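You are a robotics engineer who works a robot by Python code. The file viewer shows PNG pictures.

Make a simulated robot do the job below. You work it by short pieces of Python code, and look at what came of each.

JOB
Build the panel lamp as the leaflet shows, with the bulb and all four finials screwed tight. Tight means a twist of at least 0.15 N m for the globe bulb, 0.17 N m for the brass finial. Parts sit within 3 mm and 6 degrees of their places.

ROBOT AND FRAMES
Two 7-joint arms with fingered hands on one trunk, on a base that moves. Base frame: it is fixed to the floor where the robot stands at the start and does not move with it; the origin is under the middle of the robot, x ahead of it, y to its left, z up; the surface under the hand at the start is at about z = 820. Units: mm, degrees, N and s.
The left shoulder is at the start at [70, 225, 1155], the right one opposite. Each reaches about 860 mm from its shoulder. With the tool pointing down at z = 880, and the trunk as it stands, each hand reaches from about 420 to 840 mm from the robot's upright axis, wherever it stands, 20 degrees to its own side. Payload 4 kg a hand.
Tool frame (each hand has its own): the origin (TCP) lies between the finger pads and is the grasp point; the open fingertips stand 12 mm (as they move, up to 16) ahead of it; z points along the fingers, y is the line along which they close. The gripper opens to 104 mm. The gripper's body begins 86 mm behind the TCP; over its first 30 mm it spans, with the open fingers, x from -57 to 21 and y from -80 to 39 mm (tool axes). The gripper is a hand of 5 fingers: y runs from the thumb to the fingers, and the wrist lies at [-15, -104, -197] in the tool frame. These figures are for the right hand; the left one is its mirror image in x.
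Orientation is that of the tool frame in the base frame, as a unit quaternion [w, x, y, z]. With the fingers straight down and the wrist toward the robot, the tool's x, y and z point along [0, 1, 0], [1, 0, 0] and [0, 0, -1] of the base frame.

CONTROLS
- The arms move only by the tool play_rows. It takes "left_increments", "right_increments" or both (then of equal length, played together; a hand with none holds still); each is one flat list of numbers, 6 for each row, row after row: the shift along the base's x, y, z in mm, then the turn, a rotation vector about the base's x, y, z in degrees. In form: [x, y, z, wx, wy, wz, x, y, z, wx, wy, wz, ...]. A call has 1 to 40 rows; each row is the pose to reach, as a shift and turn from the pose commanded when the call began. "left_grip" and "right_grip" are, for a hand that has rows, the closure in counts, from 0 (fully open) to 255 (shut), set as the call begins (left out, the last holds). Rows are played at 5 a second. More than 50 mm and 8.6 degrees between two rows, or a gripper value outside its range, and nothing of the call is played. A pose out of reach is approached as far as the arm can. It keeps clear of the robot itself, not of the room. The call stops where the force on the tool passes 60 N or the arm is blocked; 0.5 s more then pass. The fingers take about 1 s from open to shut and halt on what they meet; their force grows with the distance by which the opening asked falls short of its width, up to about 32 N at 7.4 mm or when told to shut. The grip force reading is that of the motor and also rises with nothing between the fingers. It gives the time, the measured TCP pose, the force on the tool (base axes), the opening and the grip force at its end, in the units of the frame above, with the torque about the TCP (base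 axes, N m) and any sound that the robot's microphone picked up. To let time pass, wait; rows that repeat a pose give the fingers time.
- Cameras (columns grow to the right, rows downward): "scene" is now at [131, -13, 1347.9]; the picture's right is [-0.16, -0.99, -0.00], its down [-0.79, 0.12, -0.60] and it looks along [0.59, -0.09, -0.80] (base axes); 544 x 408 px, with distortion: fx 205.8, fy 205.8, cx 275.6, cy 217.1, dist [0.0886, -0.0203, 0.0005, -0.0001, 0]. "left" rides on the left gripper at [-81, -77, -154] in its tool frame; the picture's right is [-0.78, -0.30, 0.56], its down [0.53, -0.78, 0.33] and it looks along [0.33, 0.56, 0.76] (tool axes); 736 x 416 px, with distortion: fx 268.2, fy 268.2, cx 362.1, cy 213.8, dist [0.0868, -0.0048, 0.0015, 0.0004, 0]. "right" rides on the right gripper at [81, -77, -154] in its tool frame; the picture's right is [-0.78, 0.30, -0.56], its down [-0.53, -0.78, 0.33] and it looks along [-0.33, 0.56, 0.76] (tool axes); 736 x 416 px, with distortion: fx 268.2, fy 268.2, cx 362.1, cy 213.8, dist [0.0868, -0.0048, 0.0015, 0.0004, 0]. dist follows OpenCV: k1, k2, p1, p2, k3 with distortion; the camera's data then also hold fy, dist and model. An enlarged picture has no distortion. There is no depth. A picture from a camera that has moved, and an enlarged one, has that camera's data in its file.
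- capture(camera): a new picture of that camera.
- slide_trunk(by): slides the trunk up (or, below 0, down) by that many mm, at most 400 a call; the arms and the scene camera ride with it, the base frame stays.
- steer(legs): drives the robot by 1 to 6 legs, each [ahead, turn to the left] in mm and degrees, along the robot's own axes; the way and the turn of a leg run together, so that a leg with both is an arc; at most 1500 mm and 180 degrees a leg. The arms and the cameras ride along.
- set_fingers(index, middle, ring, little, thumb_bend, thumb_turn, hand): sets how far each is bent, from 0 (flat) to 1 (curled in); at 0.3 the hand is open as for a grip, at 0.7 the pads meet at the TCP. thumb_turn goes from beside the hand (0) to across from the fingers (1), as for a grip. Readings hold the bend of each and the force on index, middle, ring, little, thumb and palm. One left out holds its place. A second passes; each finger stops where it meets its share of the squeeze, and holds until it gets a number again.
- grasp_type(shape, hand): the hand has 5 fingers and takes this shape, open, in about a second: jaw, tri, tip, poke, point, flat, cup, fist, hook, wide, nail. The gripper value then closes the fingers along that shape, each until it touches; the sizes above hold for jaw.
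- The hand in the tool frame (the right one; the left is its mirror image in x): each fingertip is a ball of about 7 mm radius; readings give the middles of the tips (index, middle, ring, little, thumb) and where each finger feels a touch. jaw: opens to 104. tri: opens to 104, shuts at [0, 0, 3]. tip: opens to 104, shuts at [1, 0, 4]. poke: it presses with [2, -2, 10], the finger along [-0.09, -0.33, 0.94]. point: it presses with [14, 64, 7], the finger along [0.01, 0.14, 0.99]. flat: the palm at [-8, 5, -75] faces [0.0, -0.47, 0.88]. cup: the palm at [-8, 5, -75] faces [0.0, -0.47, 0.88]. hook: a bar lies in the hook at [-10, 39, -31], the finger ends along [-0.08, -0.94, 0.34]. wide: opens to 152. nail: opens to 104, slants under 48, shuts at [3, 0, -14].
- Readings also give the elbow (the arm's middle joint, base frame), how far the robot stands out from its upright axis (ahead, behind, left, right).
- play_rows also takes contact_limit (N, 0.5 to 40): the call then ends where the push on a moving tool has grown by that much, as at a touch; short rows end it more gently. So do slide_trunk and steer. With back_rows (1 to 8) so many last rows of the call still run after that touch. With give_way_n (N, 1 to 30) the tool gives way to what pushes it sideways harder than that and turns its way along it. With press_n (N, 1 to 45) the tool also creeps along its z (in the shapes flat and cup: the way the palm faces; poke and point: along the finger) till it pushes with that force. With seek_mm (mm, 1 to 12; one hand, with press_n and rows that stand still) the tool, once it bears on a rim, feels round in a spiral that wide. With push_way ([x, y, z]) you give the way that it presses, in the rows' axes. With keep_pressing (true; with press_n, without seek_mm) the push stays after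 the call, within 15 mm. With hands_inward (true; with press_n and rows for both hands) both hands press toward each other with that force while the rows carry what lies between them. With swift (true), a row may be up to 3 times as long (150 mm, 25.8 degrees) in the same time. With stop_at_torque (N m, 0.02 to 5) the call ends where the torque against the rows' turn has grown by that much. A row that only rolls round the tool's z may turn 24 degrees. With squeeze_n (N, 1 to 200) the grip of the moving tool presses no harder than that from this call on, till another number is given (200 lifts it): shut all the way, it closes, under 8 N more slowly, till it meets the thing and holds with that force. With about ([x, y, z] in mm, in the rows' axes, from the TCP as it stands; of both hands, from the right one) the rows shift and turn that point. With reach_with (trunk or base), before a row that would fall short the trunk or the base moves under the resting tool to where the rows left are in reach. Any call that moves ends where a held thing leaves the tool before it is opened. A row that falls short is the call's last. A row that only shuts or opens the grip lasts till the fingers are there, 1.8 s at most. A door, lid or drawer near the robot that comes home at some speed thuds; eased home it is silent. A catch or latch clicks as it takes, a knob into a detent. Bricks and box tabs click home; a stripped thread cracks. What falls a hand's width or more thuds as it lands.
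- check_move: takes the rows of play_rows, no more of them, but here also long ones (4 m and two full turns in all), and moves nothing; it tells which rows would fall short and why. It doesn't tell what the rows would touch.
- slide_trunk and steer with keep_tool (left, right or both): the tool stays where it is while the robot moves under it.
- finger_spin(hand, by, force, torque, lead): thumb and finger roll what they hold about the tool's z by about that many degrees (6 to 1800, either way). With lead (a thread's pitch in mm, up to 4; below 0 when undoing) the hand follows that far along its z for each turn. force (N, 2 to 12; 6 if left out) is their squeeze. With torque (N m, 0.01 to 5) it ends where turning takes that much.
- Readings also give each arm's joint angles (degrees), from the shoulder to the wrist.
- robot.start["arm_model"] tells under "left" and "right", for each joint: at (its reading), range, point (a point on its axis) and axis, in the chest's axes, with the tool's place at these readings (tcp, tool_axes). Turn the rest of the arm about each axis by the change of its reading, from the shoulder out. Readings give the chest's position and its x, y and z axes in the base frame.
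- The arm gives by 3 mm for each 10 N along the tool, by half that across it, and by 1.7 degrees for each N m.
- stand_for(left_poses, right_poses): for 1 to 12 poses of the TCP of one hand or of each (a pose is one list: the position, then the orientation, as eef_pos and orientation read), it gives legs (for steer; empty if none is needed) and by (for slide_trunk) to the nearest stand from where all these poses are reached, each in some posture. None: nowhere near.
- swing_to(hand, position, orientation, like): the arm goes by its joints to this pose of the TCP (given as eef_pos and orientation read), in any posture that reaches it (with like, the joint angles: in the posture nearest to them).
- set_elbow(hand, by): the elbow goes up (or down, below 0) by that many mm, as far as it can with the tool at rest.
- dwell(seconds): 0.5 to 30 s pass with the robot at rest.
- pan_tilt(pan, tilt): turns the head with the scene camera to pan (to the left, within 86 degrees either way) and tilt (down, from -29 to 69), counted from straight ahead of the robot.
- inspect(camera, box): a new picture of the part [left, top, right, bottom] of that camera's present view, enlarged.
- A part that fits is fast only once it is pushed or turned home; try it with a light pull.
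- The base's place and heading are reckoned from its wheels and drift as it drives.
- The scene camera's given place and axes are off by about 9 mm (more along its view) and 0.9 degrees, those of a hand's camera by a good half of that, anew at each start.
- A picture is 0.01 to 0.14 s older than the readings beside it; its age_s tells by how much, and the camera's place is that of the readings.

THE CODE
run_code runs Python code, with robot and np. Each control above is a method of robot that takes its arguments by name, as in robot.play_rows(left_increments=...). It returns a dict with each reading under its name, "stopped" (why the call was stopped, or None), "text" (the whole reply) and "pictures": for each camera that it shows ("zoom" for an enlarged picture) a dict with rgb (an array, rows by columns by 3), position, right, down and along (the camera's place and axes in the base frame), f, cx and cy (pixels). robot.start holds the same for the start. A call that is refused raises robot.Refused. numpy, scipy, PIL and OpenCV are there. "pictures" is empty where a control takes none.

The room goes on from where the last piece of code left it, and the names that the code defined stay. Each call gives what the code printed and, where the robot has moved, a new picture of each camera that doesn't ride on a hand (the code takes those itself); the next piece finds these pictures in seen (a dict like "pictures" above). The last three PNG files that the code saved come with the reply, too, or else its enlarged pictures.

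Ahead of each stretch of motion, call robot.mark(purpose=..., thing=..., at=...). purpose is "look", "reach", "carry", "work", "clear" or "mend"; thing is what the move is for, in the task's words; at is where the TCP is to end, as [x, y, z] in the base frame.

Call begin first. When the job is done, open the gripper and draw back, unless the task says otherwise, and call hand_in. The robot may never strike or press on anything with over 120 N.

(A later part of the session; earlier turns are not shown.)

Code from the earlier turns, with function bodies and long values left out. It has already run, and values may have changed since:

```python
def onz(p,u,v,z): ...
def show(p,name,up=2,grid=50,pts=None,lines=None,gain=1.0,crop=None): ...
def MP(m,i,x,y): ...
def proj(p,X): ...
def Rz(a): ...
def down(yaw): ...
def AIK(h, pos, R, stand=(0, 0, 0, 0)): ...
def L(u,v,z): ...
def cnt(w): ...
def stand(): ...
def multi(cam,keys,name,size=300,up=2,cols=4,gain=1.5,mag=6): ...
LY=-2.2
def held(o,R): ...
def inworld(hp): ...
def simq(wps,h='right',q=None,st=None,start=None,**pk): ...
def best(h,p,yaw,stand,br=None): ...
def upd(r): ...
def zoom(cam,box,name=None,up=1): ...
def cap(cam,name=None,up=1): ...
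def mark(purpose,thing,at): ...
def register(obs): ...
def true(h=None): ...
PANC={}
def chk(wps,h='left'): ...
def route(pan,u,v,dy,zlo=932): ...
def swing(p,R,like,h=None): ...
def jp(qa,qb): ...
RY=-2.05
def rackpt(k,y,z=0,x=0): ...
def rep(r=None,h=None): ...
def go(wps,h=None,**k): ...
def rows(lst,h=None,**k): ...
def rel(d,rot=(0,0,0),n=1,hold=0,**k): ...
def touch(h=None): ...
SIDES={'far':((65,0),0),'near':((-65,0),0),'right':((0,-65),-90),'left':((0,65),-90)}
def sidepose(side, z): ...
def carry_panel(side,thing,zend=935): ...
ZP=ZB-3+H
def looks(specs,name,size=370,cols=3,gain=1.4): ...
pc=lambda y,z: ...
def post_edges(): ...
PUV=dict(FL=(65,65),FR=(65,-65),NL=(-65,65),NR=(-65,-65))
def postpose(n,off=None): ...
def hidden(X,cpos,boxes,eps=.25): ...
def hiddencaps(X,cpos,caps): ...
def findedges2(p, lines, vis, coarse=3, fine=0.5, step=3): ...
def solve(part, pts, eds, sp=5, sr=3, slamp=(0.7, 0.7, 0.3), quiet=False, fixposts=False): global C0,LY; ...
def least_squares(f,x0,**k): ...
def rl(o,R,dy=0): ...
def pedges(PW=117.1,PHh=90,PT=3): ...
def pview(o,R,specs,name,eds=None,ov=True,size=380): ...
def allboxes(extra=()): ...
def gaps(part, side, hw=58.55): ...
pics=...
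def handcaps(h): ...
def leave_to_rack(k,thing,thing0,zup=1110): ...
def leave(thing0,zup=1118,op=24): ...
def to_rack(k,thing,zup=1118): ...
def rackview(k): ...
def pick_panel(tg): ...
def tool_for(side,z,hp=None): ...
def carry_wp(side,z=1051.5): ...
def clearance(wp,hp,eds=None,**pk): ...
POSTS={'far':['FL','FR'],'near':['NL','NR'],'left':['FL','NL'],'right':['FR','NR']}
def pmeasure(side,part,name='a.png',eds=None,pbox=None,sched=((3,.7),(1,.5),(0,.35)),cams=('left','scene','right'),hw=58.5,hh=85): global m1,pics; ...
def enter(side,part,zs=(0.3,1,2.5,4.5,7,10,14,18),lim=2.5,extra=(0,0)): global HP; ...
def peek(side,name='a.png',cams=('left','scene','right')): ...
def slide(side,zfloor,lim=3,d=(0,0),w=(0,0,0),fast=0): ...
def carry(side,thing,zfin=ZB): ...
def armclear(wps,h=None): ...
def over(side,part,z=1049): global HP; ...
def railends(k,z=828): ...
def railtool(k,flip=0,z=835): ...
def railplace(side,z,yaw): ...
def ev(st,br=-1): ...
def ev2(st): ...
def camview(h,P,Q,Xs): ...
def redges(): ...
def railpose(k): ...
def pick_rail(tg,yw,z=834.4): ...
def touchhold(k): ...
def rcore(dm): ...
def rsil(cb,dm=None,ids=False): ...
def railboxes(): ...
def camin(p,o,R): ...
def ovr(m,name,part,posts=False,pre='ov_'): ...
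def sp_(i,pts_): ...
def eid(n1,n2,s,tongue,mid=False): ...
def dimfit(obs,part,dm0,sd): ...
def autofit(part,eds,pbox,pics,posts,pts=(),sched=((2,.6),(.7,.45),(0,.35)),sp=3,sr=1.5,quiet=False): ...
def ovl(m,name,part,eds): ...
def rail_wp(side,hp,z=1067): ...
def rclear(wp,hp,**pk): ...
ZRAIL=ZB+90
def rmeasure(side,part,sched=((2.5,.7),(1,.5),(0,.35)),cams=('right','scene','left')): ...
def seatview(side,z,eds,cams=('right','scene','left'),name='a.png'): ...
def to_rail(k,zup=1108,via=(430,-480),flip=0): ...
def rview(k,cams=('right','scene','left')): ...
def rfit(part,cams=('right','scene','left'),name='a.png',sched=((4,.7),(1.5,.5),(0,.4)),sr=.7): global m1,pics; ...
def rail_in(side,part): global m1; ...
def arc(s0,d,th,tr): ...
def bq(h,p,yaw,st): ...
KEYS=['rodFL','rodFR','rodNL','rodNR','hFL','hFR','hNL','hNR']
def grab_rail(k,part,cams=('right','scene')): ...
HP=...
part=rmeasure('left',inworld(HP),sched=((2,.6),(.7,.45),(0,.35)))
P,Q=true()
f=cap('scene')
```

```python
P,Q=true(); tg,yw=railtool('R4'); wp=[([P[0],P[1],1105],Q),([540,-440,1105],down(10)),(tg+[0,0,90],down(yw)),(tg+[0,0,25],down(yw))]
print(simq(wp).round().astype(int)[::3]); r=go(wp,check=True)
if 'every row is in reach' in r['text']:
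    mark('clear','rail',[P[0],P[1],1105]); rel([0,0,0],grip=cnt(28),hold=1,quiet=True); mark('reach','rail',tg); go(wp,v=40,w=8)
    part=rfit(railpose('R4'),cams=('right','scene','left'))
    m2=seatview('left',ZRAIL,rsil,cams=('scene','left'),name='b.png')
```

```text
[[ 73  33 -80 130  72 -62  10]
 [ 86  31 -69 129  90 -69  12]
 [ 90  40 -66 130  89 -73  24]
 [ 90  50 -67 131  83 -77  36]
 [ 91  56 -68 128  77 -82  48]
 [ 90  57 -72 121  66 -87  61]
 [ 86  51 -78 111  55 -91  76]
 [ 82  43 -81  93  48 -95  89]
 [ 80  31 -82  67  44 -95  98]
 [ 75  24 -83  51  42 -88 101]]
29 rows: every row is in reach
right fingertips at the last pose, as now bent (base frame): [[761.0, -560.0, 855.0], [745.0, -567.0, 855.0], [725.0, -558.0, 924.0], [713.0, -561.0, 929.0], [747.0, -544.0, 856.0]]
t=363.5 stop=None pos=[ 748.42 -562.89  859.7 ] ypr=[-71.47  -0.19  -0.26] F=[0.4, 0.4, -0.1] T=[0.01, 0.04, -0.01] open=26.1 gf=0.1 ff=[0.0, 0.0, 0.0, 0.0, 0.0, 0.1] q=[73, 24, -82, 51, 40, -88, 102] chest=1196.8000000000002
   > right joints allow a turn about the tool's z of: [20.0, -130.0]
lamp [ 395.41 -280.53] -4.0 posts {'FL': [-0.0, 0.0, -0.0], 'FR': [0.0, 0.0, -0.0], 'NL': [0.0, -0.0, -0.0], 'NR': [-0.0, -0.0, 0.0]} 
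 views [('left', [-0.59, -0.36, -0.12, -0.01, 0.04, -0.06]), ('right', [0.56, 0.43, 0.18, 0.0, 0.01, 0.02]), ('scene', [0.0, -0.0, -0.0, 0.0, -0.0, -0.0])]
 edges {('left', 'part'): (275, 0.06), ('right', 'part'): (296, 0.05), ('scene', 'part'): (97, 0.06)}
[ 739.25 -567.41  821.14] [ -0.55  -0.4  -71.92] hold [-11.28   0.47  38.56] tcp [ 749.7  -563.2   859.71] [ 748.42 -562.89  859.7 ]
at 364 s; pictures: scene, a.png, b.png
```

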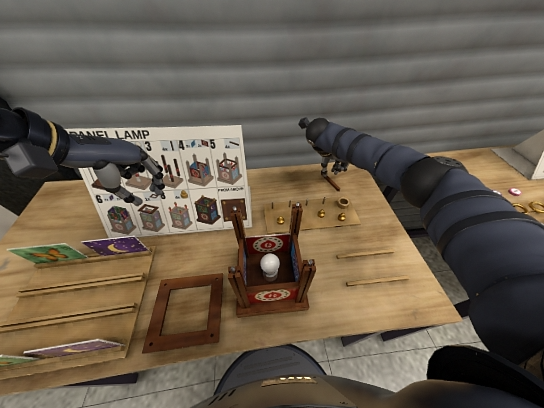

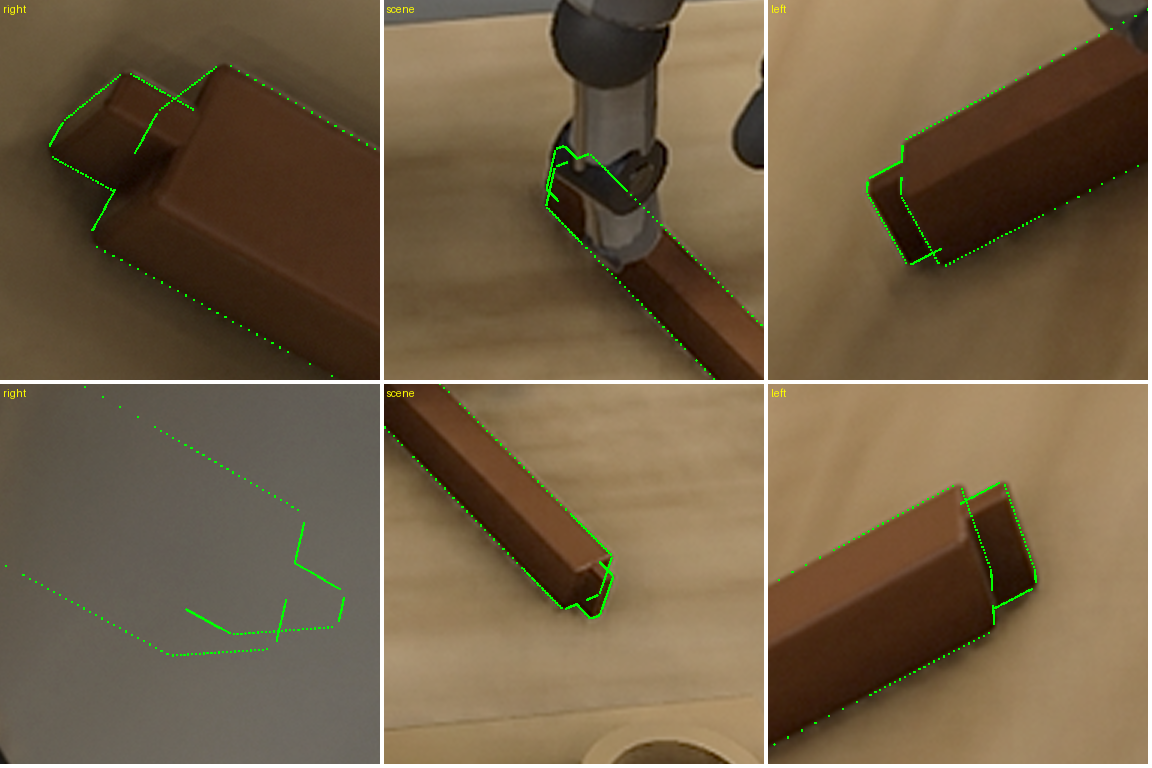

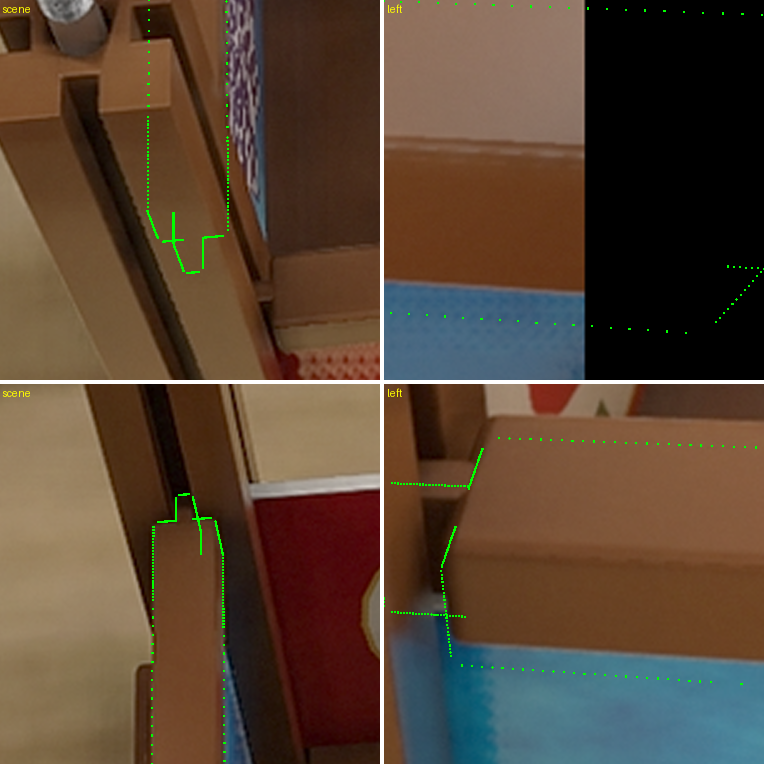

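```python
part=grab_rail('R4',part,cams=('right','scene','left')); HP=held(*part)
def lplace(side,z):
    (u,v),dy=SIDES[side]; dy=-abs(dy); return L(u,v,z)+Rz(LY+dy)@[0,-12,0],LY+dy
def bq2(h,p,yaw,st):
    q,el,mg=AIK(h,np.array(p,float),down(yaw),st)
    if not len(q): return -1
    ok=(q[:,1]<88)&(q[:,5]<0)&(np.abs(q[:,2])<110)&(q[:,3]>30)
    return int(mg[ok].max()) if ok.any() else -1
for x in(-150,-175,-200):
    for tr in(60,108,150):
        st=(x,-238,-.6,tr)
        print(st,{k:bq2('left',rackpt(k,-12,-8),RY,st) for k in('moN','moF','bfN','bfF')},{s:[bq2('left',*lplace(s,z),st) for z in(1037,1168)] for s in SIDES},'railfar',[bq2('right',*railplace('far',z,0),st) for z in(955,1095)])
```

```text
t=364.9 stop=None pos=[ 751.22 -564.11  833.7 ] ypr=[-71.92  -0.28   0.3 ] F=[0.6, 0.3, 0.1] T=[0.0, 0.02, -0.01] open=26.1 gf=0.1 ff=[0.0, 0.0, 0.0, 0.1, 0.0, 0.0] q=[71, 21, -81, 45, 39, -84, 101] chest=1196.8000000000002
   > right joints allow a turn about the tool's z of: [20.0, -130.0]
t=366.9 stop=None pos=[ 751.22 -563.91  833.9 ] ypr=[-71.92  -0.28   0.3 ] F=[-0.5, -0.4, -0.3] T=[-0.02, 0.03, 0.02] open=4.7 gf=7.1 ff=[3.4, 3.7, 0.0, 0.0, 7.3, 0.1] q=[71, 21, -81, 45, 39, -84, 101] chest=1196.8000000000002
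   > right joints allow a turn about the tool's z of: [20.0, -130.0]
['right_fingertips: [[8.3, 10.2, 3.9], [-8.8, 10.5, 3.8], [-25.0, -7.1, -63.5], [-36.4, -6.9, -68.0], [0.5, -10.2, 3.1]]', 'right_touch: [[8.9, 5.1, 3.4], [-8.4, 5.6, 4.2], -, -, [0.9, -3.6, 3.4]]']
lamp [ 395.41 -280.53] -4.0 posts {'FL': [-0.0, 0.0, -0.0], 'FR': [0.0, 0.0, -0.0], 'NL': [0.0, -0.0, -0.0], 'NR': [-0.0, -0.0, 0.0]} 
 views [('left', [-0.63, -0.03, 0.06, -0.01, 0.02, -0.05]), ('right', [0.52, -0.35, 0.12, 0.0, -0.01, -0.02]), ('scene', [0.01, 0.02, -0.01, 0.0, 0.0, 0.0])]
 edges {('left', 'part'): (223, 0.06), ('right', 'part'): (221, 0.05), ('scene', 'part'): (72, 0.08)}
[ 739.36 -566.49  821.92] [  0.96   2.22 -72.64] hold [-12.46  -0.52  13.37] tcp [ 751.46 -563.11  835.21] [ 751.22 -563.91  833.9 ]
(-150, -238, -0.6, 60) {'moN': 18, 'moF': 65, 'bfN': 37, 'bfF': 50} {'far': [32, 30], 'near': [32, 36], 'right': [34, 32], 'left': [48, 38]} railfar [42, 40]
(-150, -238, -0.6, 108) {'moN': 22, 'moF': 67, 'bfN': 41, 'bfF': 45} {'far': [32, 31], 'near': [33, 35], 'right': [34, 33], 'left': [51, 42]} railfar [42, 41]
(-150, -238, -0.6, 150) {'moN': 27, 'moF': 64, 'bfN': 45, 'bfF': 38} {'far': [32, 32], 'near': [34, 33], 'right': [34, 34], 'left': [52, 45]} railfar [41, 42]
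(-175, -238, -0.6, 60) {'moN': 23, 'moF': 64, 'bfN': 42, 'bfF': 39} {'far': [30, 28], 'near': [35, 35], 'right': [32, 29], 'left': [46, 36]} railfar [41, 40]
(-175, -238, -0.6, 108) {'moN': 26, 'moF': 60, 'bfN': 45, 'bfF': 32} {'far': [30, 29], 'near': [35, 35], 'right': [32, 30], 'left': [50, 40]} railfar [40, 40]
(-175, -238, -0.6, 150) {'moN': 31, 'moF': 55, 'bfN': 49, 'bfF': -1} {'far': [30, 30], 'near': [34, 35], 'right': [31, 31], 'left': [49, 43]} railfar [39, 41]
(-200, -238, -0.6, 60) {'moN': 27, 'moF': 55, 'bfN': 46, 'bfF': -1} {'far': [28, 26], 'near': [35, 35], 'right': [28, 25], 'left': [44, 36]} railfar [39, 38]
(-200, -238, -0.6, 108) {'moN': 31, 'moF': 50, 'bfN': 50, 'bfF': -1} {'far': [28, 27], 'near': [36, 36], 'right': [28, 27], 'left': [46, 38]} railfar [38, 39]
(-200, -238, -0.6, 150) {'moN': 35, 'moF': 44, 'bfN': 54, 'bfF': -1} {'far': [28, 28], 'near': [35, 36], 'right': [28, 28], 'left': [46, 41]} railfar [37, 39]
at 367 s; pictures: scene, a.png
```

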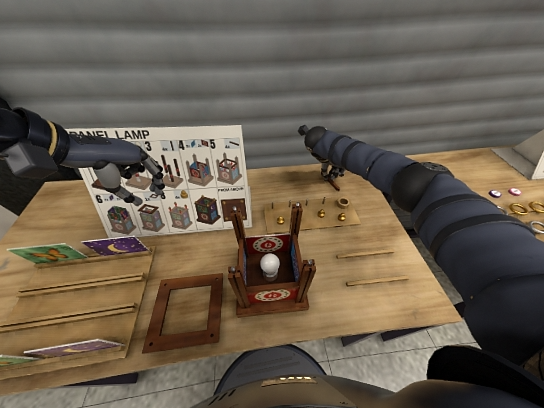

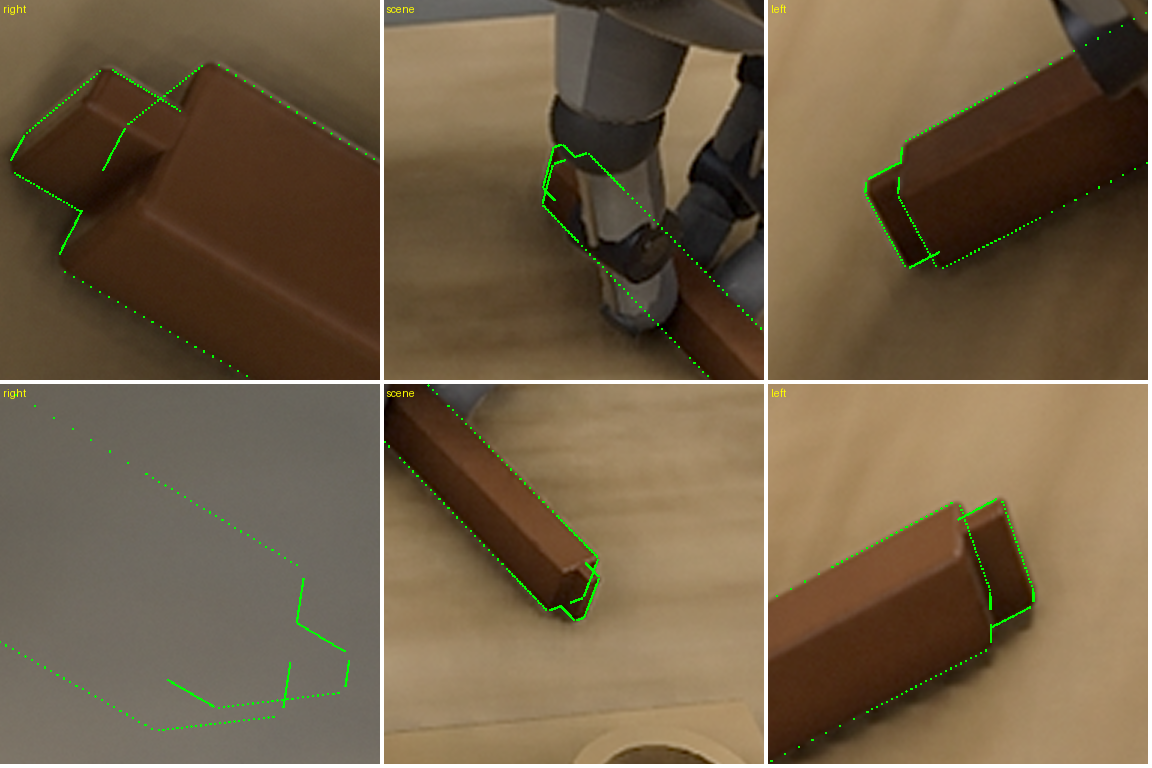

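```python
P,Q=true(); t,Qt=tool_for('far',1067,HP); wp=[(P+[0,0,70],Q),([t[0]+220,-470,1030],Qt)]; r=go(wp,check=True)
if 'every row is in reach' in r['text']:
    mark('carry','rail',tool_for('far',ZRAIL,HP)[0]); go(wp,v=38); touch()
    r=upd(robot.slide_trunk(by=66)); rep(r); r=upd(robot.steer(legs=[[-220,0]])); rep(r); print(stand()); touch()
    m1=multi('scene',KEYS,'a.png',size=280,up=3)
```

```text
14 rows: every row is in reach
right fingertips at the last pose, as now bent (base frame): [[691.0, -453.0, 1025.0], [690.0, -471.0, 1025.0], [670.0, -487.0, 1092.0], [669.0, -498.0, 1097.0], [670.0, -461.0, 1026.0]]
t=370.1 stop=None pos=[ 681.76 -470.2  1027.9 ] ypr=[-3.25  0.26 -2.12] F=[-0.9, 0.6, 0.1] T=[0.05, 0.03, 0.0] open=4.7 gf=7.4 ff=[3.5, 3.6, 0.1, 0.1, 7.1, 0.0] q=[85, 48, -78, 99, 57, -75, 55] chest=1193.4000000000003
   > right joints allow a turn about the tool's z of: [140.0, -130.0]
['right_fingertips: [[8.3, 10.2, 3.9], [-8.8, 10.5, 3.8], [-25.0, -5.1, -64.7], [-37.0, -6.0, -70.3], [0.5, -10.2, 3.1]]', 'right_touch: [[9.7, 4.3, 4.4], [-9.4, 4.9, 4.4], -, -, [0.2, -5.1, 2.9]]']
t=371.4 stop=None pos=[ 681.66 -470.9  1094.6 ] ypr=[-3.17  0.42 -2.12] F=[-0.5, -1.1, -0.2] T=[0.02, 0.0, 0.01] open=4.7 gf=6.9 ff=[3.6, 3.6, 0.0, 0.0, 7.1, 0.1] q=[85, 48, -79, 99, 57, -74, 55] chest=1259.9000000000003
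t=373.5 stop=None pos=[ 460.3  -463.01 1096.3 ] ypr=[-2.85  0.34 -2.2 ] F=[0.1, -0.4, -0.1] T=[0.0, -0.02, 0.0] open=3.0 gf=7.1 ff=[3.7, 3.3, 0.0, 0.1, 7.0, 0.0] q=[85, 48, -78, 99, 57, -74, 55] chest=1258.8000000000002
(np.float64(-165.09391432021536), np.float64(-236.57072747494055), np.float64(-0.2590259526072831), np.float64(104.20000000000027))
['right_fingertips: [[8.3, 10.2, 3.6], [-8.4, 9.6, 5.2], [-25.0, -5.8, -65.7], [-36.6, -6.0, -70.9], [0.9, -10.5, 2.7]]', 'right_touch: [[8.0, 4.7, 4.5], [-8.4, 5.1, 5.6], -, -, [0.0, -5.7, 4.3]]']
at 374 s; pictures: scene, a.png
```

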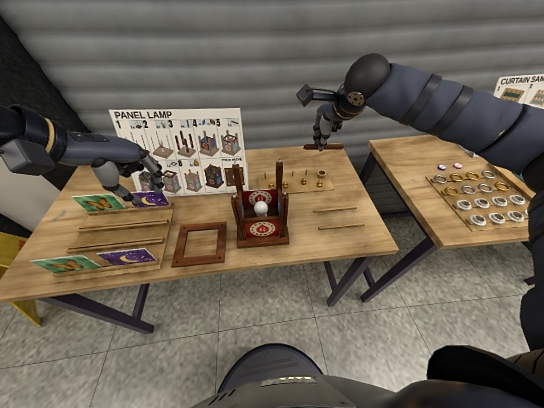

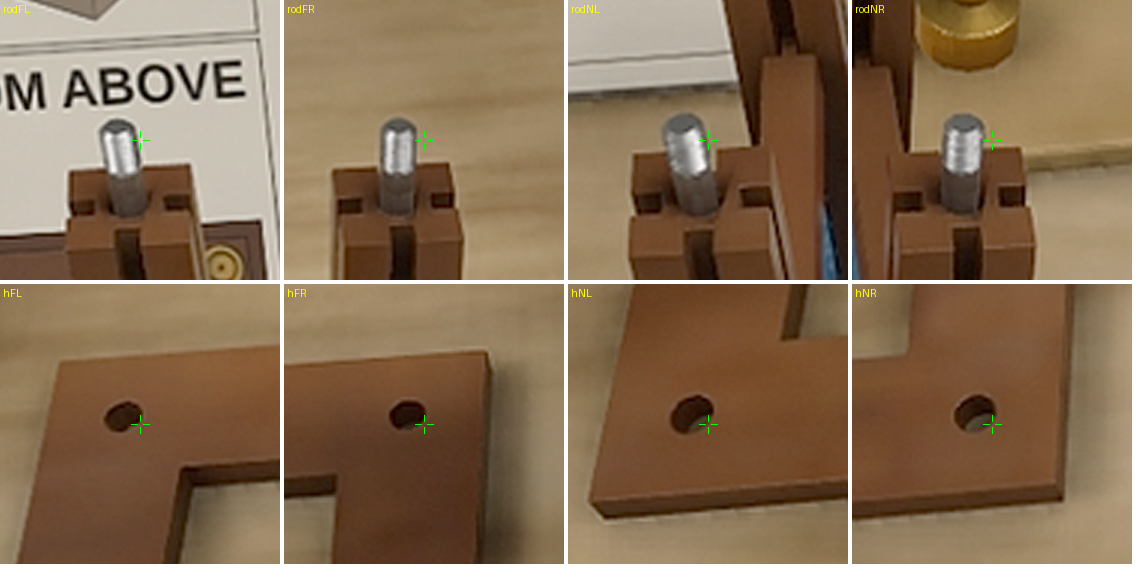

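```python
pk=[(117,125),(398,125),(682,122),(964,122),(124,416),(408,415.5),(692,414),(975,414)]
register([(k,MP(m1,i,*pk[i])) for i,k in enumerate(KEYS)]); print(stand())
t,Qt=tool_for('far',1067,HP); P,Q=true(); wp=[([t[0],t[1],1096],Qt),(t,Qt)]; print(rclear(wp,HP,blend=20)[-30:]); r=go(wp,check=True,blend=20)
if 'every row is in reach' in r['text']:
    mark('carry','rail',tool_for('far',ZRAIL,HP)[0]); go(wp,blend=20,v=35); touch(); part=rmeasure('far',inworld(HP))
```

```text
drift [-2.46 -1.51 -0.26] res [0.58 0.25 0.53 0.26 0.19 0.47 0.09 0.55]
(np.float64(-168.64554310672352), np.float64(-237.31318264262765), np.float64(-0.5239597386501675), np.float64(104.20000000000027))
[22, 22, 22, 22, 22, 22, 22, 22, 22, 22, 22, 22, 22, 21, 21, 20, 19, 18, 17, 15, 14, 13, 12, 11, 10, 9, 8, 8, 7, 7]
8 rows: every row is in reach
right fingertips at the last pose, as now bent (base frame): [[475.0, -255.0, 1076.0], [475.0, -271.0, 1075.0], [456.0, -287.0, 1145.0], [454.0, -299.0, 1150.0], [454.0, -261.0, 1076.0]]
t=375.6 stop=None pos=[ 463.12 -273.01 1079.3 ] ypr=[-3.19  0.25 -2.12] F=[-0.5, 0.2, -0.7] T=[0.02, 0.0, 0.01] open=2.8 gf=7.0 ff=[3.6, 3.6, 0.0, 0.1, 7.2, 0.1] q=[87, 20, -82, 89, 50, -83, 71] chest=1255.1000000000001
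   > right joints allow a turn about the tool's z of: [100.0, -120.0]
['right_fingertips: [[8.3, 10.2, 3.6], [-8.6, 9.4, 3.5], [-25.0, -5.8, -65.7], [-36.6, -6.0, -70.9], [-0.1, -11.1, 4.3]]', 'right_touch: [[8.1, 5.0, 3.9], [-8.7, 5.1, 4.2], -, -, [-0.1, -5.1, 4.2]]']
lamp [ 394.83 -280.23] -4.02 posts {'FL': [0.0, 0.1, -0.2], 'FR': [-0.1, -0.1, 0.4], 'NL': [0.0, -0.0, -0.0], 'NR': [-0.0, -0.0, 0.0]} 
 views [('left', [-0.58, 0.15, 0.81, -0.13, 0.01, 0.05]), ('right', [-0.26, 0.39, 0.05, -0.0, -0.0, -0.0]), ('scene', [0.06, -0.03, 0.02, 0.0, -0.0, -0.0])]
 edges {('left', 'part'): (155, 0.05), ('left', 'FL'): (115, 0.07), ('left', 'FR'): (121, 0.1), ('right', 'part'): (108, 0.01), ('right', 'FL'): (211, 0.04), ('scene', 'part'): (167, 0.1), ('scene', 'FL'): (88, 0.16), ('scene', 'FR'): (84, 0.15)}
part in lamp [  67.6     0.24 1066.8 ] rot [ 0.7  -1.15 -0.66]
FL across 3.26  room 0.81  height 21.76
FR across 2.05  room 1.28  height 20.32
hold [-12.56  -0.6   13.39]
at 376 s; pictures: scene, a.png, ov_a.png
```

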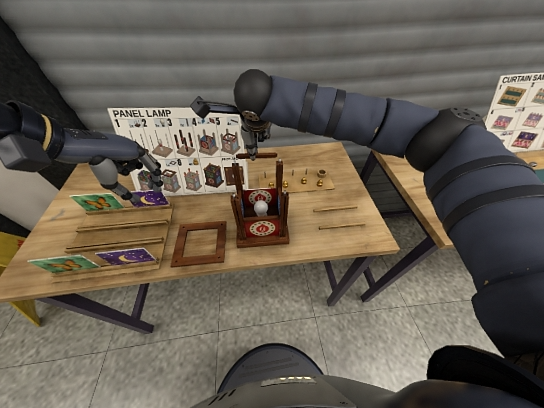

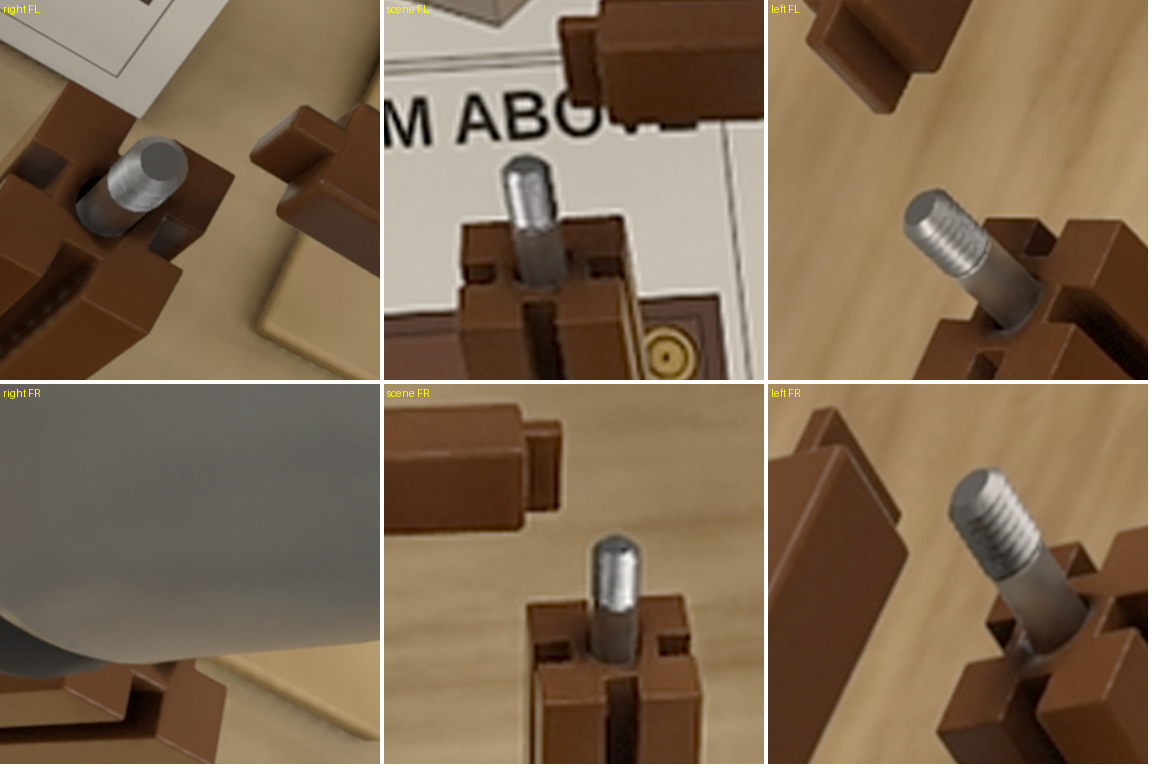

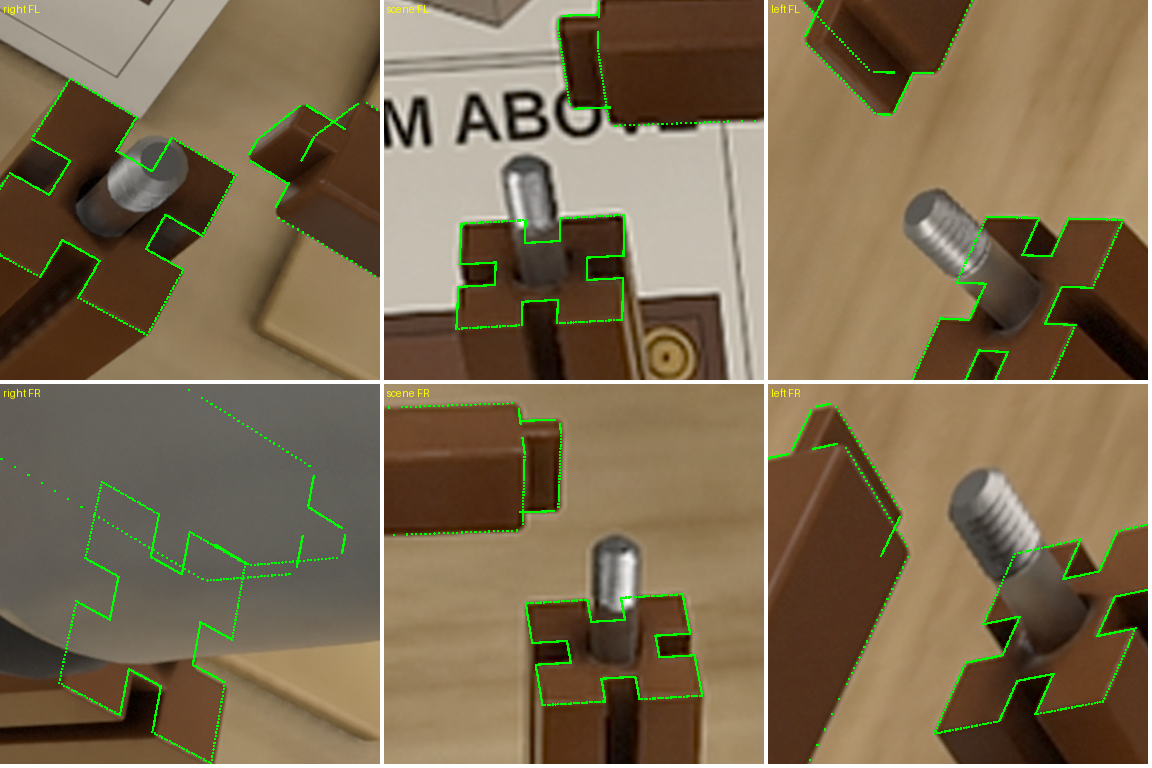

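```python
over('far',part); part=rmeasure('far',inworld(HP),sched=((2,.6),(.7,.45),(0,.35))); P,Q=true(); a=armclear([(P-[0,0,107],Q)])
```

```text
t=376.4 stop=None pos=[ 460.61 -273.99 1061.7 ] ypr=[-2.63 -0.43 -0.88] F=[0.3, 0.3, -0.5] T=[0.03, 0.01, -0.02] open=2.8 gf=6.9 ff=[3.7, 3.6, 0.0, 0.0, 7.2, 0.1] q=[85, 20, -83, 88, 50, -82, 71] chest=1255.0000000000002
   > right joints allow a turn about the tool's z of: [100.0, -120.0]
lamp [ 394.82 -280.53] -4.02 posts {'FL': [0.0, 0.1, -0.2], 'FR': [-0.0, -0.1, 0.5], 'NL': [0.0, -0.0, -0.0], 'NR': [-0.0, -0.0, 0.0]} 
 views [('left', [-0.62, 0.07, 0.91, -0.12, 0.0, 0.03]), ('right', [-0.05, 0.73, 0.76, 0.02, -0.01, -0.03]), ('scene', [0.04, -0.05, -0.03, 0.0, -0.0, -0.0])]
 edges {('left', 'part'): (140, 0.07), ('left', 'FL'): (110, 0.07), ('left', 'FR'): (95, 0.11), ('right', 'part'): (100, 0.03), ('right', 'FL'): (210, 0.05), ('scene', 'part'): (170, 0.1), ('scene', 'FL'): (77, 0.17), ('scene', 'FR'): (73, 0.14)}
part in lamp [  64.19   -0.35 1049.78] rot [-0.66 -0.77 -0.99]
FL across 0.20  room 1.38  height 3.35
FR across -1.75  room 0.70  height 4.69
hold [-12.52  -1.37  12.29]
q [ 76.  19. -89.  85.  40. -74.  75.] wrist [ 353. -282. 1150.] elbow [ 208. -555. 1179.] forearm axis to rod tips {'FL': 156, 'FR': 152, 'NL': 116, 'NR': 95} camera {'FL': 98, 'FR': 183, 'NL': 73, 'NR': 171}
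at 376 s; pictures: scene, a.png, ov_a.png
```

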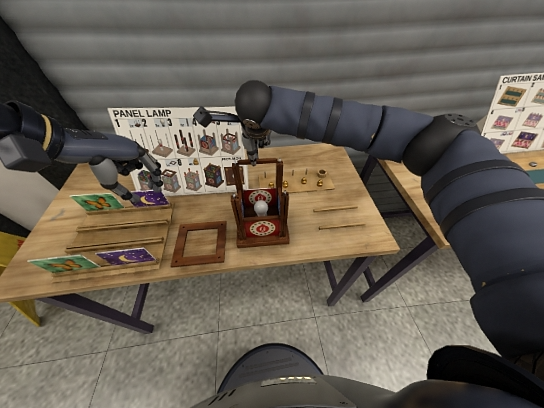

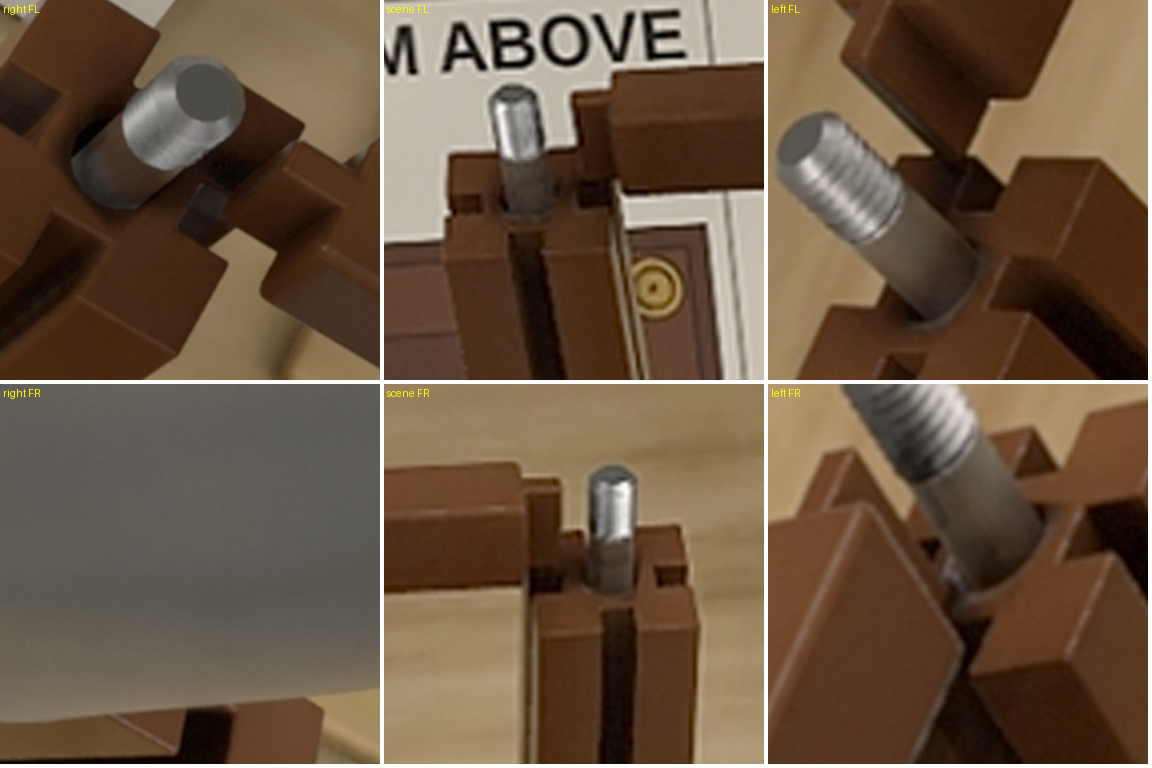

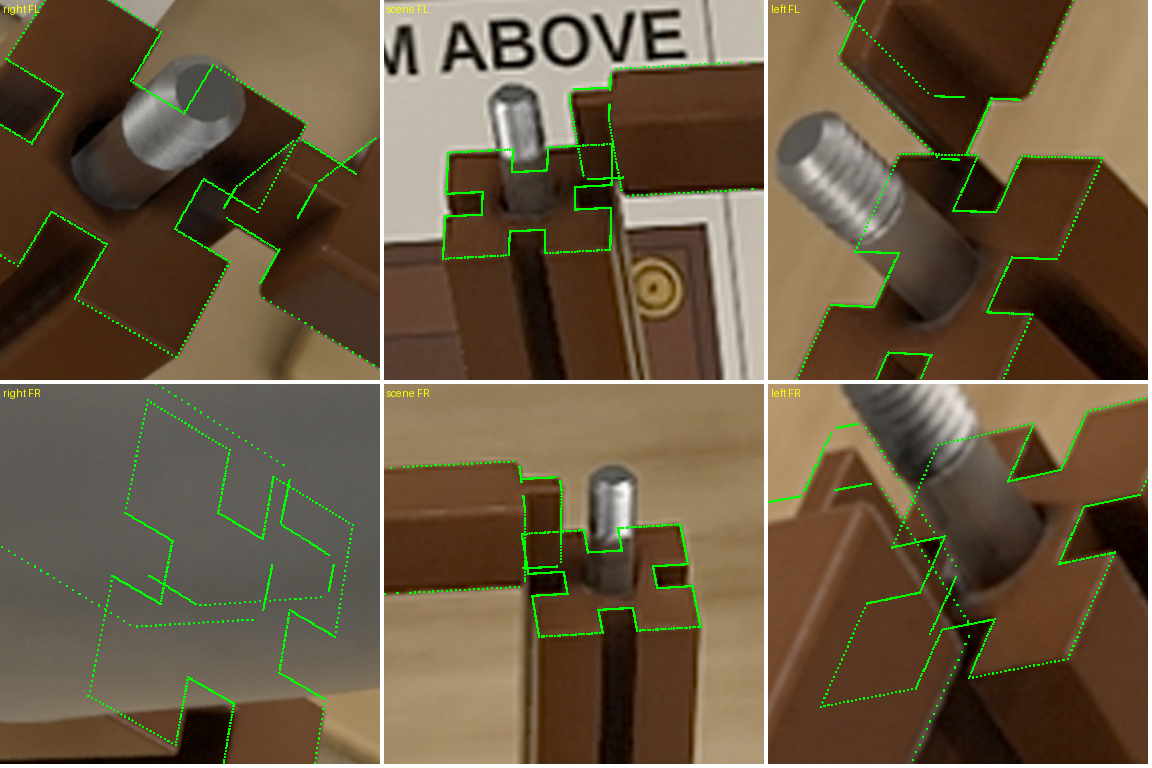

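```python
pk=[('part',(-4.65,-53.45,11.5),MP(m1,5,866,502)),('part',(-4.65,-53.45,.25),MP(m1,5,964,653)),('part',(-1.2,-58.2,11.6),MP(m1,5,854,450))]
part=solve(inworld(HP),pk*3+[('part',(-4.65,53.45,.25),MP(m1,0,262,291)),('part',(1.2,58.2,11.6),MP(m1,0,300,142))],[],sp=1,sr=.5,slamp=(.1,.1,.03),quiet=True); rl(*part)
part=autofit(part,rsil,railboxes(),pics,POSTS['far'],pts=pk,sched=((.6,.5),(0,.35)),sr=2); rl(*part); gaps(part,'far'); print(held(*part)[0]); ovl(m1,'a.png',part,rsil)
```

```text
part in lamp [  65.08   -0.53 1048.24] rot [ 0.2   0.04 -0.11]
lamp [ 394.81 -280.54] -4.04 posts {'FL': [0.0, 0.1, -0.1], 'FR': [-0.0, -0.1, 0.5], 'NL': [0.0, -0.0, -0.0], 'NR': [-0.0, -0.0, 0.0]} 
 views [('left', [-0.67, 0.13, 0.95, -0.12, -0.0, 0.02]), ('right', [-0.01, 0.73, 0.87, 0.0, -0.0, 0.01]), ('scene', [0.04, -0.05, -0.05, 0.0, 0.0, -0.0])]
 pts res [0.15 0.21 0.22]
 edges {('left', 'part'): (140, 0.05), ('left', 'FL'): (109, 0.07), ('left', 'FR'): (95, 0.1), ('right', 'part'): (102, 0.03), ('right', 'FL'): (210, 0.04), ('scene', 'part'): (168, 0.11), ('scene', 'FL'): (77, 0.21), ('scene', 'FR'): (74, 0.13)}
part in lamp [  64.95   -0.25 1049.11] rot [ 0.09 -0.27 -0.08]
FL across -0.00  room 1.28  height 3.44
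FR across -0.03  room 0.78  height 3.25
[-12.46  -0.67  13.08]
at 376 s; pictures: ov_a.png
```

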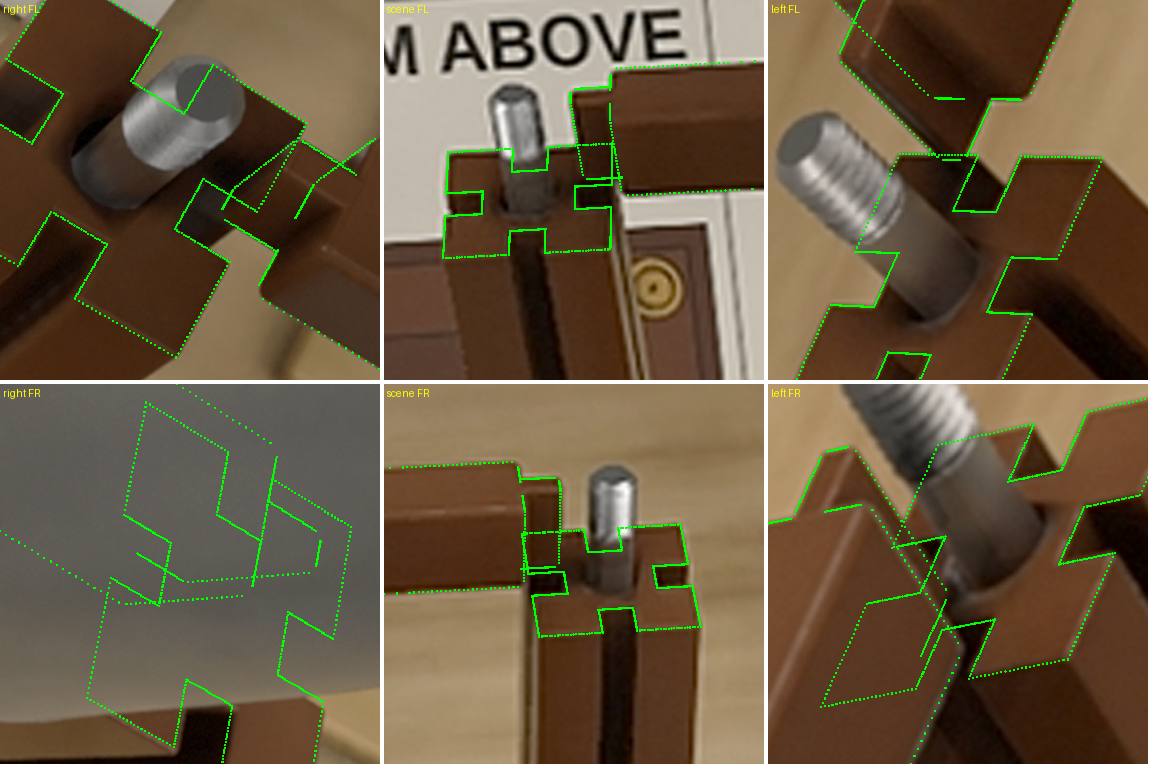

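```python
rail_in('far',part)
```

```text
FL across -0.00  room 1.28  height 3.44
FR across -0.03  room 0.78  height 3.25
shift [0.03 0.25 0.  ] yaw 0.01
t=378.6 stop=None pos=[ 460.63 -271.89 1039.1 ] ypr=[-2.63 -0.35 -0.96] F=[0.4, -0.4, -0.6] T=[0.04, -0.01, -0.01] open=2.8 gf=7.3 ff=[3.6, 3.4, 0.0, 0.0, 7.2, 0.1] q=[83, 20, -84, 88, 47, -81, 72] chest=1255.0000000000002
   > right joints allow a turn about the tool's z of: [100.0, -120.0]
part in lamp [  64.88    0.51 1025.37] rot [ 0.   -0.33  0.03]
['right_fingertips: [[8.3, 10.2, 3.6], [-8.6, 9.4, 3.5], [-25.0, -5.8, -65.7], [-36.6, -6.0, -70.9], [-0.1, -11.1, 4.3]]', 'right_touch: [[7.6, 5.4, 3.8], [-9.1, 5.7, 4.0], -, -, [0.3, -5.1, 4.0]]']
t=383.2 stop=stopped in row 20 (right hand): the force on the tool changed by as much as was asked; the commanded pose now lies on the row's line, as far along as the tool got pos=[ 460.71 -273.99  955.6 ] ypr=[-2.54 -0.35 -0.96] F=[0.3, 0.0, 1.8] T=[-0.03, -0.01, -0.02] open=4.1 gf=6.7 ff=[3.8, 3.8, 0.0, 0.0, 7.6, 0.0] q=[75, 19, -88, 85, 40, -74, 75] chest=1257.5000000000002
   > right joints allow a turn about the tool's z of: [90.0, -120.0]
   > stopped in row 20 (right hand): the force on the tool changed by as much as was asked; the commanded pose now lies on the row's line, as far along as the tool got
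part in lamp [ 64.67  -0.61 942.69] rot [-0.   -0.26  0.04]
['right_fingertips: [[9.2, 9.7, 3.8], [-8.6, 9.4, 3.5], [-25.0, -5.8, -65.7], [-36.6, -6.0, -70.9], [-0.5, -10.7, 3.1]]', 'right_touch: [[10.1, 6.0, 3.7], [-8.8, 5.1, 3.7], -, -, [0.3, -4.7, 3.3]]']
at 383 s; pictures: scene, b.png, a.png
```

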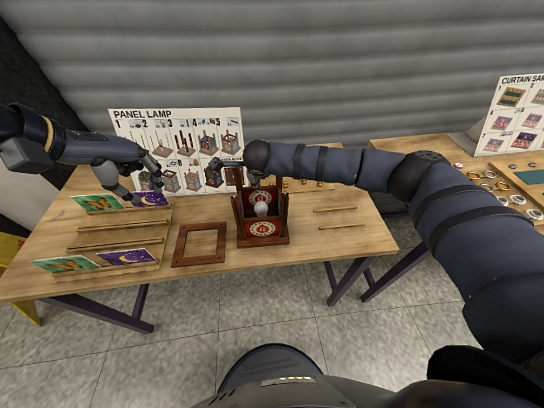

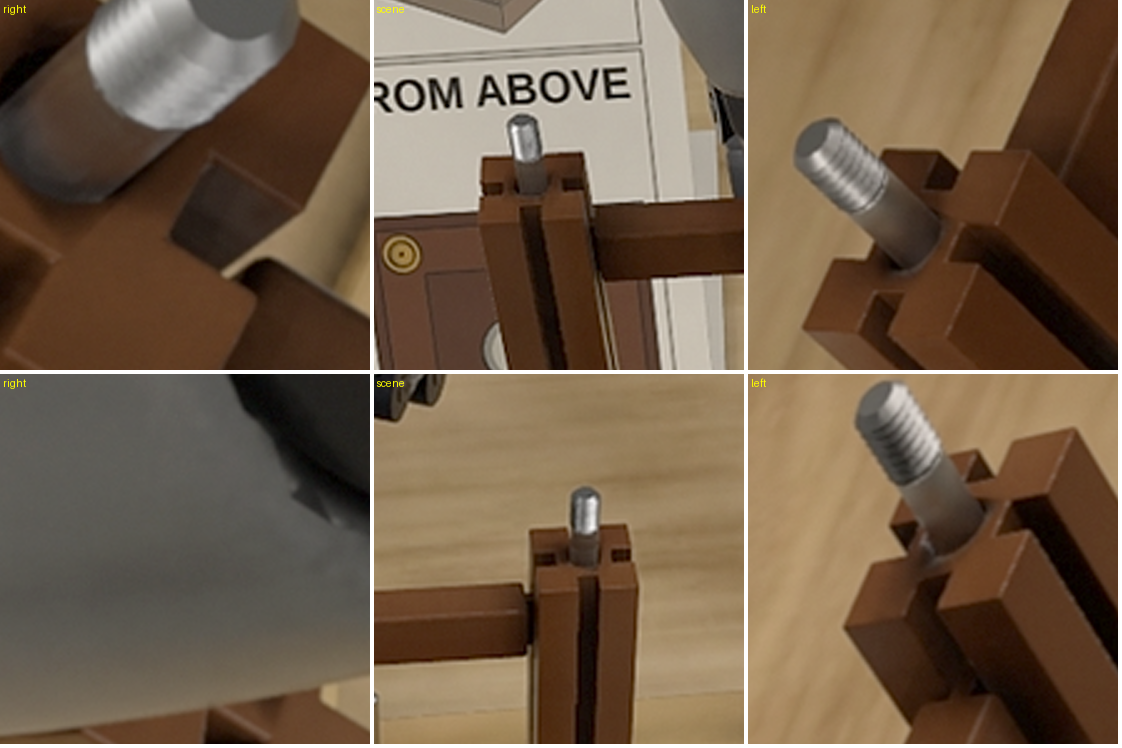

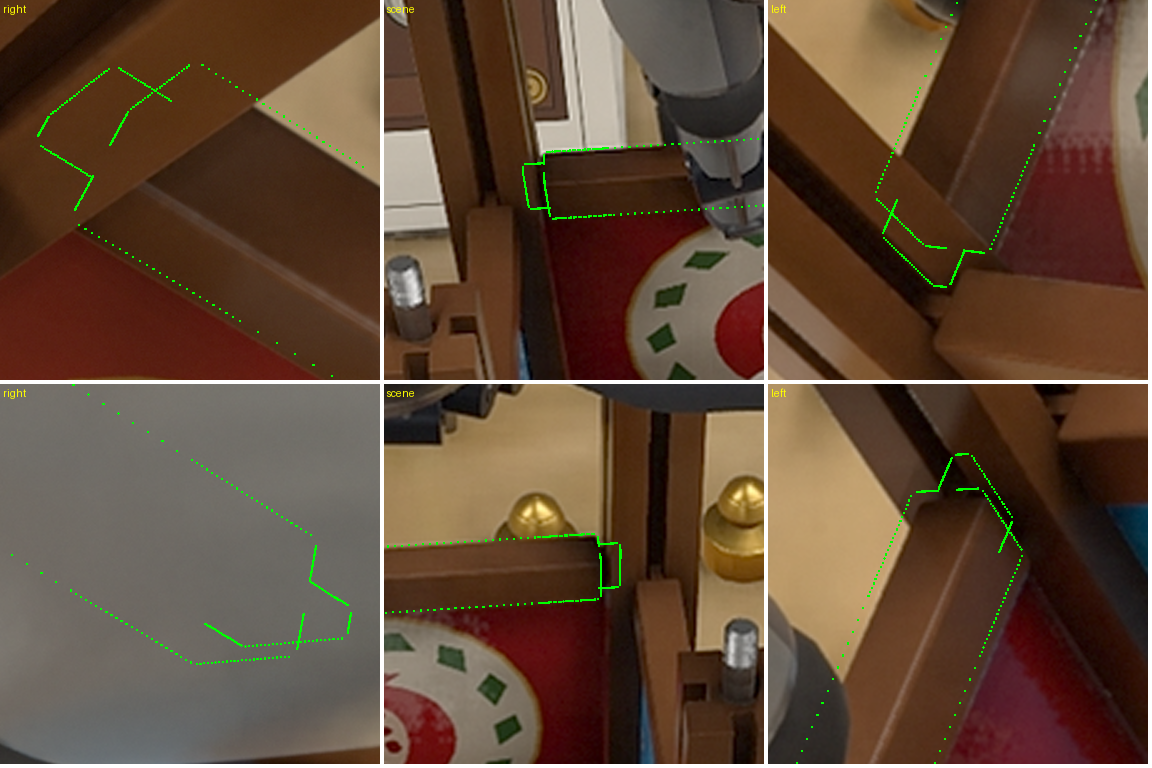

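```python
TOPS=[L(*PUV[n],ZP) for n in PUV]
for c_ in[(280,-510,1140,45),(290,-510,1140,40),(280,-500,1140,35)]: print(c_,camview('right',np.array(c_[:3],float),down(c_[3]),TOPS),best('right',c_[:3],c_[3],stand()))
P,Q=true(); PARKR=np.array([285,-512,1140.]); wp=[([P[0],P[1],1112],Q),(PARKR,down(42))]; r=go(wp,check=True)
if 'every row is in reach' in r['text']:
    mark('clear','rail',PARKR); rel([0,0,0],grip=cnt(28),hold=1,quiet=True); go(wp,v=38)
HAND='left'; SIDES['right']=((0,-65),-90); SIDES['left']=((0,65),-90)
a=zoom('scene',[125,160,225,200]); show(a,'a.png',up=2,grid=0,gain=1.3)
m1=looks([('scene',PANC[k]-[0,0,40],1.) for k in('bfF','moF','bfN','moN')]+[('left',PANC['moF']-[0,0,40],.6),('right',L(0,0,950),.55)],'b.png')
```

```text
(280, -510, 1140, 45) (array([ True,  True,  True,  True]), array([481.16, 410.6 , 420.61, 337.62])) 23
(290, -510, 1140, 40) (array([ True,  True, False,  True]), array([468.86, 399.52, 409.66, 328.04])) 23
(280, -500, 1140, 35) (array([ True,  True, False,  True]), array([462.87, 398.71, 399.59, 323.11])) 19
14 rows: every row is in reach
right fingertips at the last pose, as now bent (base frame): [[291.0, -489.0, 1136.0], [303.0, -502.0, 1136.0], [303.0, -524.0, 1206.0], [310.0, -534.0, 1211.0], [281.0, -510.0, 1137.0]]
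t=388.4 stop=None pos=[ 284.32 -510.66 1140.7 ] ypr=[42.12  0.07 -0.41] F=[0.1, 0.2, -0.1] T=[0.02, 0.01, 0.04] open=26.0 gf=0.0 ff=[0.0, 0.1, 0.0, 0.1, 0.0, 0.1] q=[80, 78, -64, 121, 96, -68, 1] chest=1259.2000000000003
   > right joints allow a turn about the tool's z of: [160.0, -180.0]
at 388 s; pictures: scene, a.png, b.png
```

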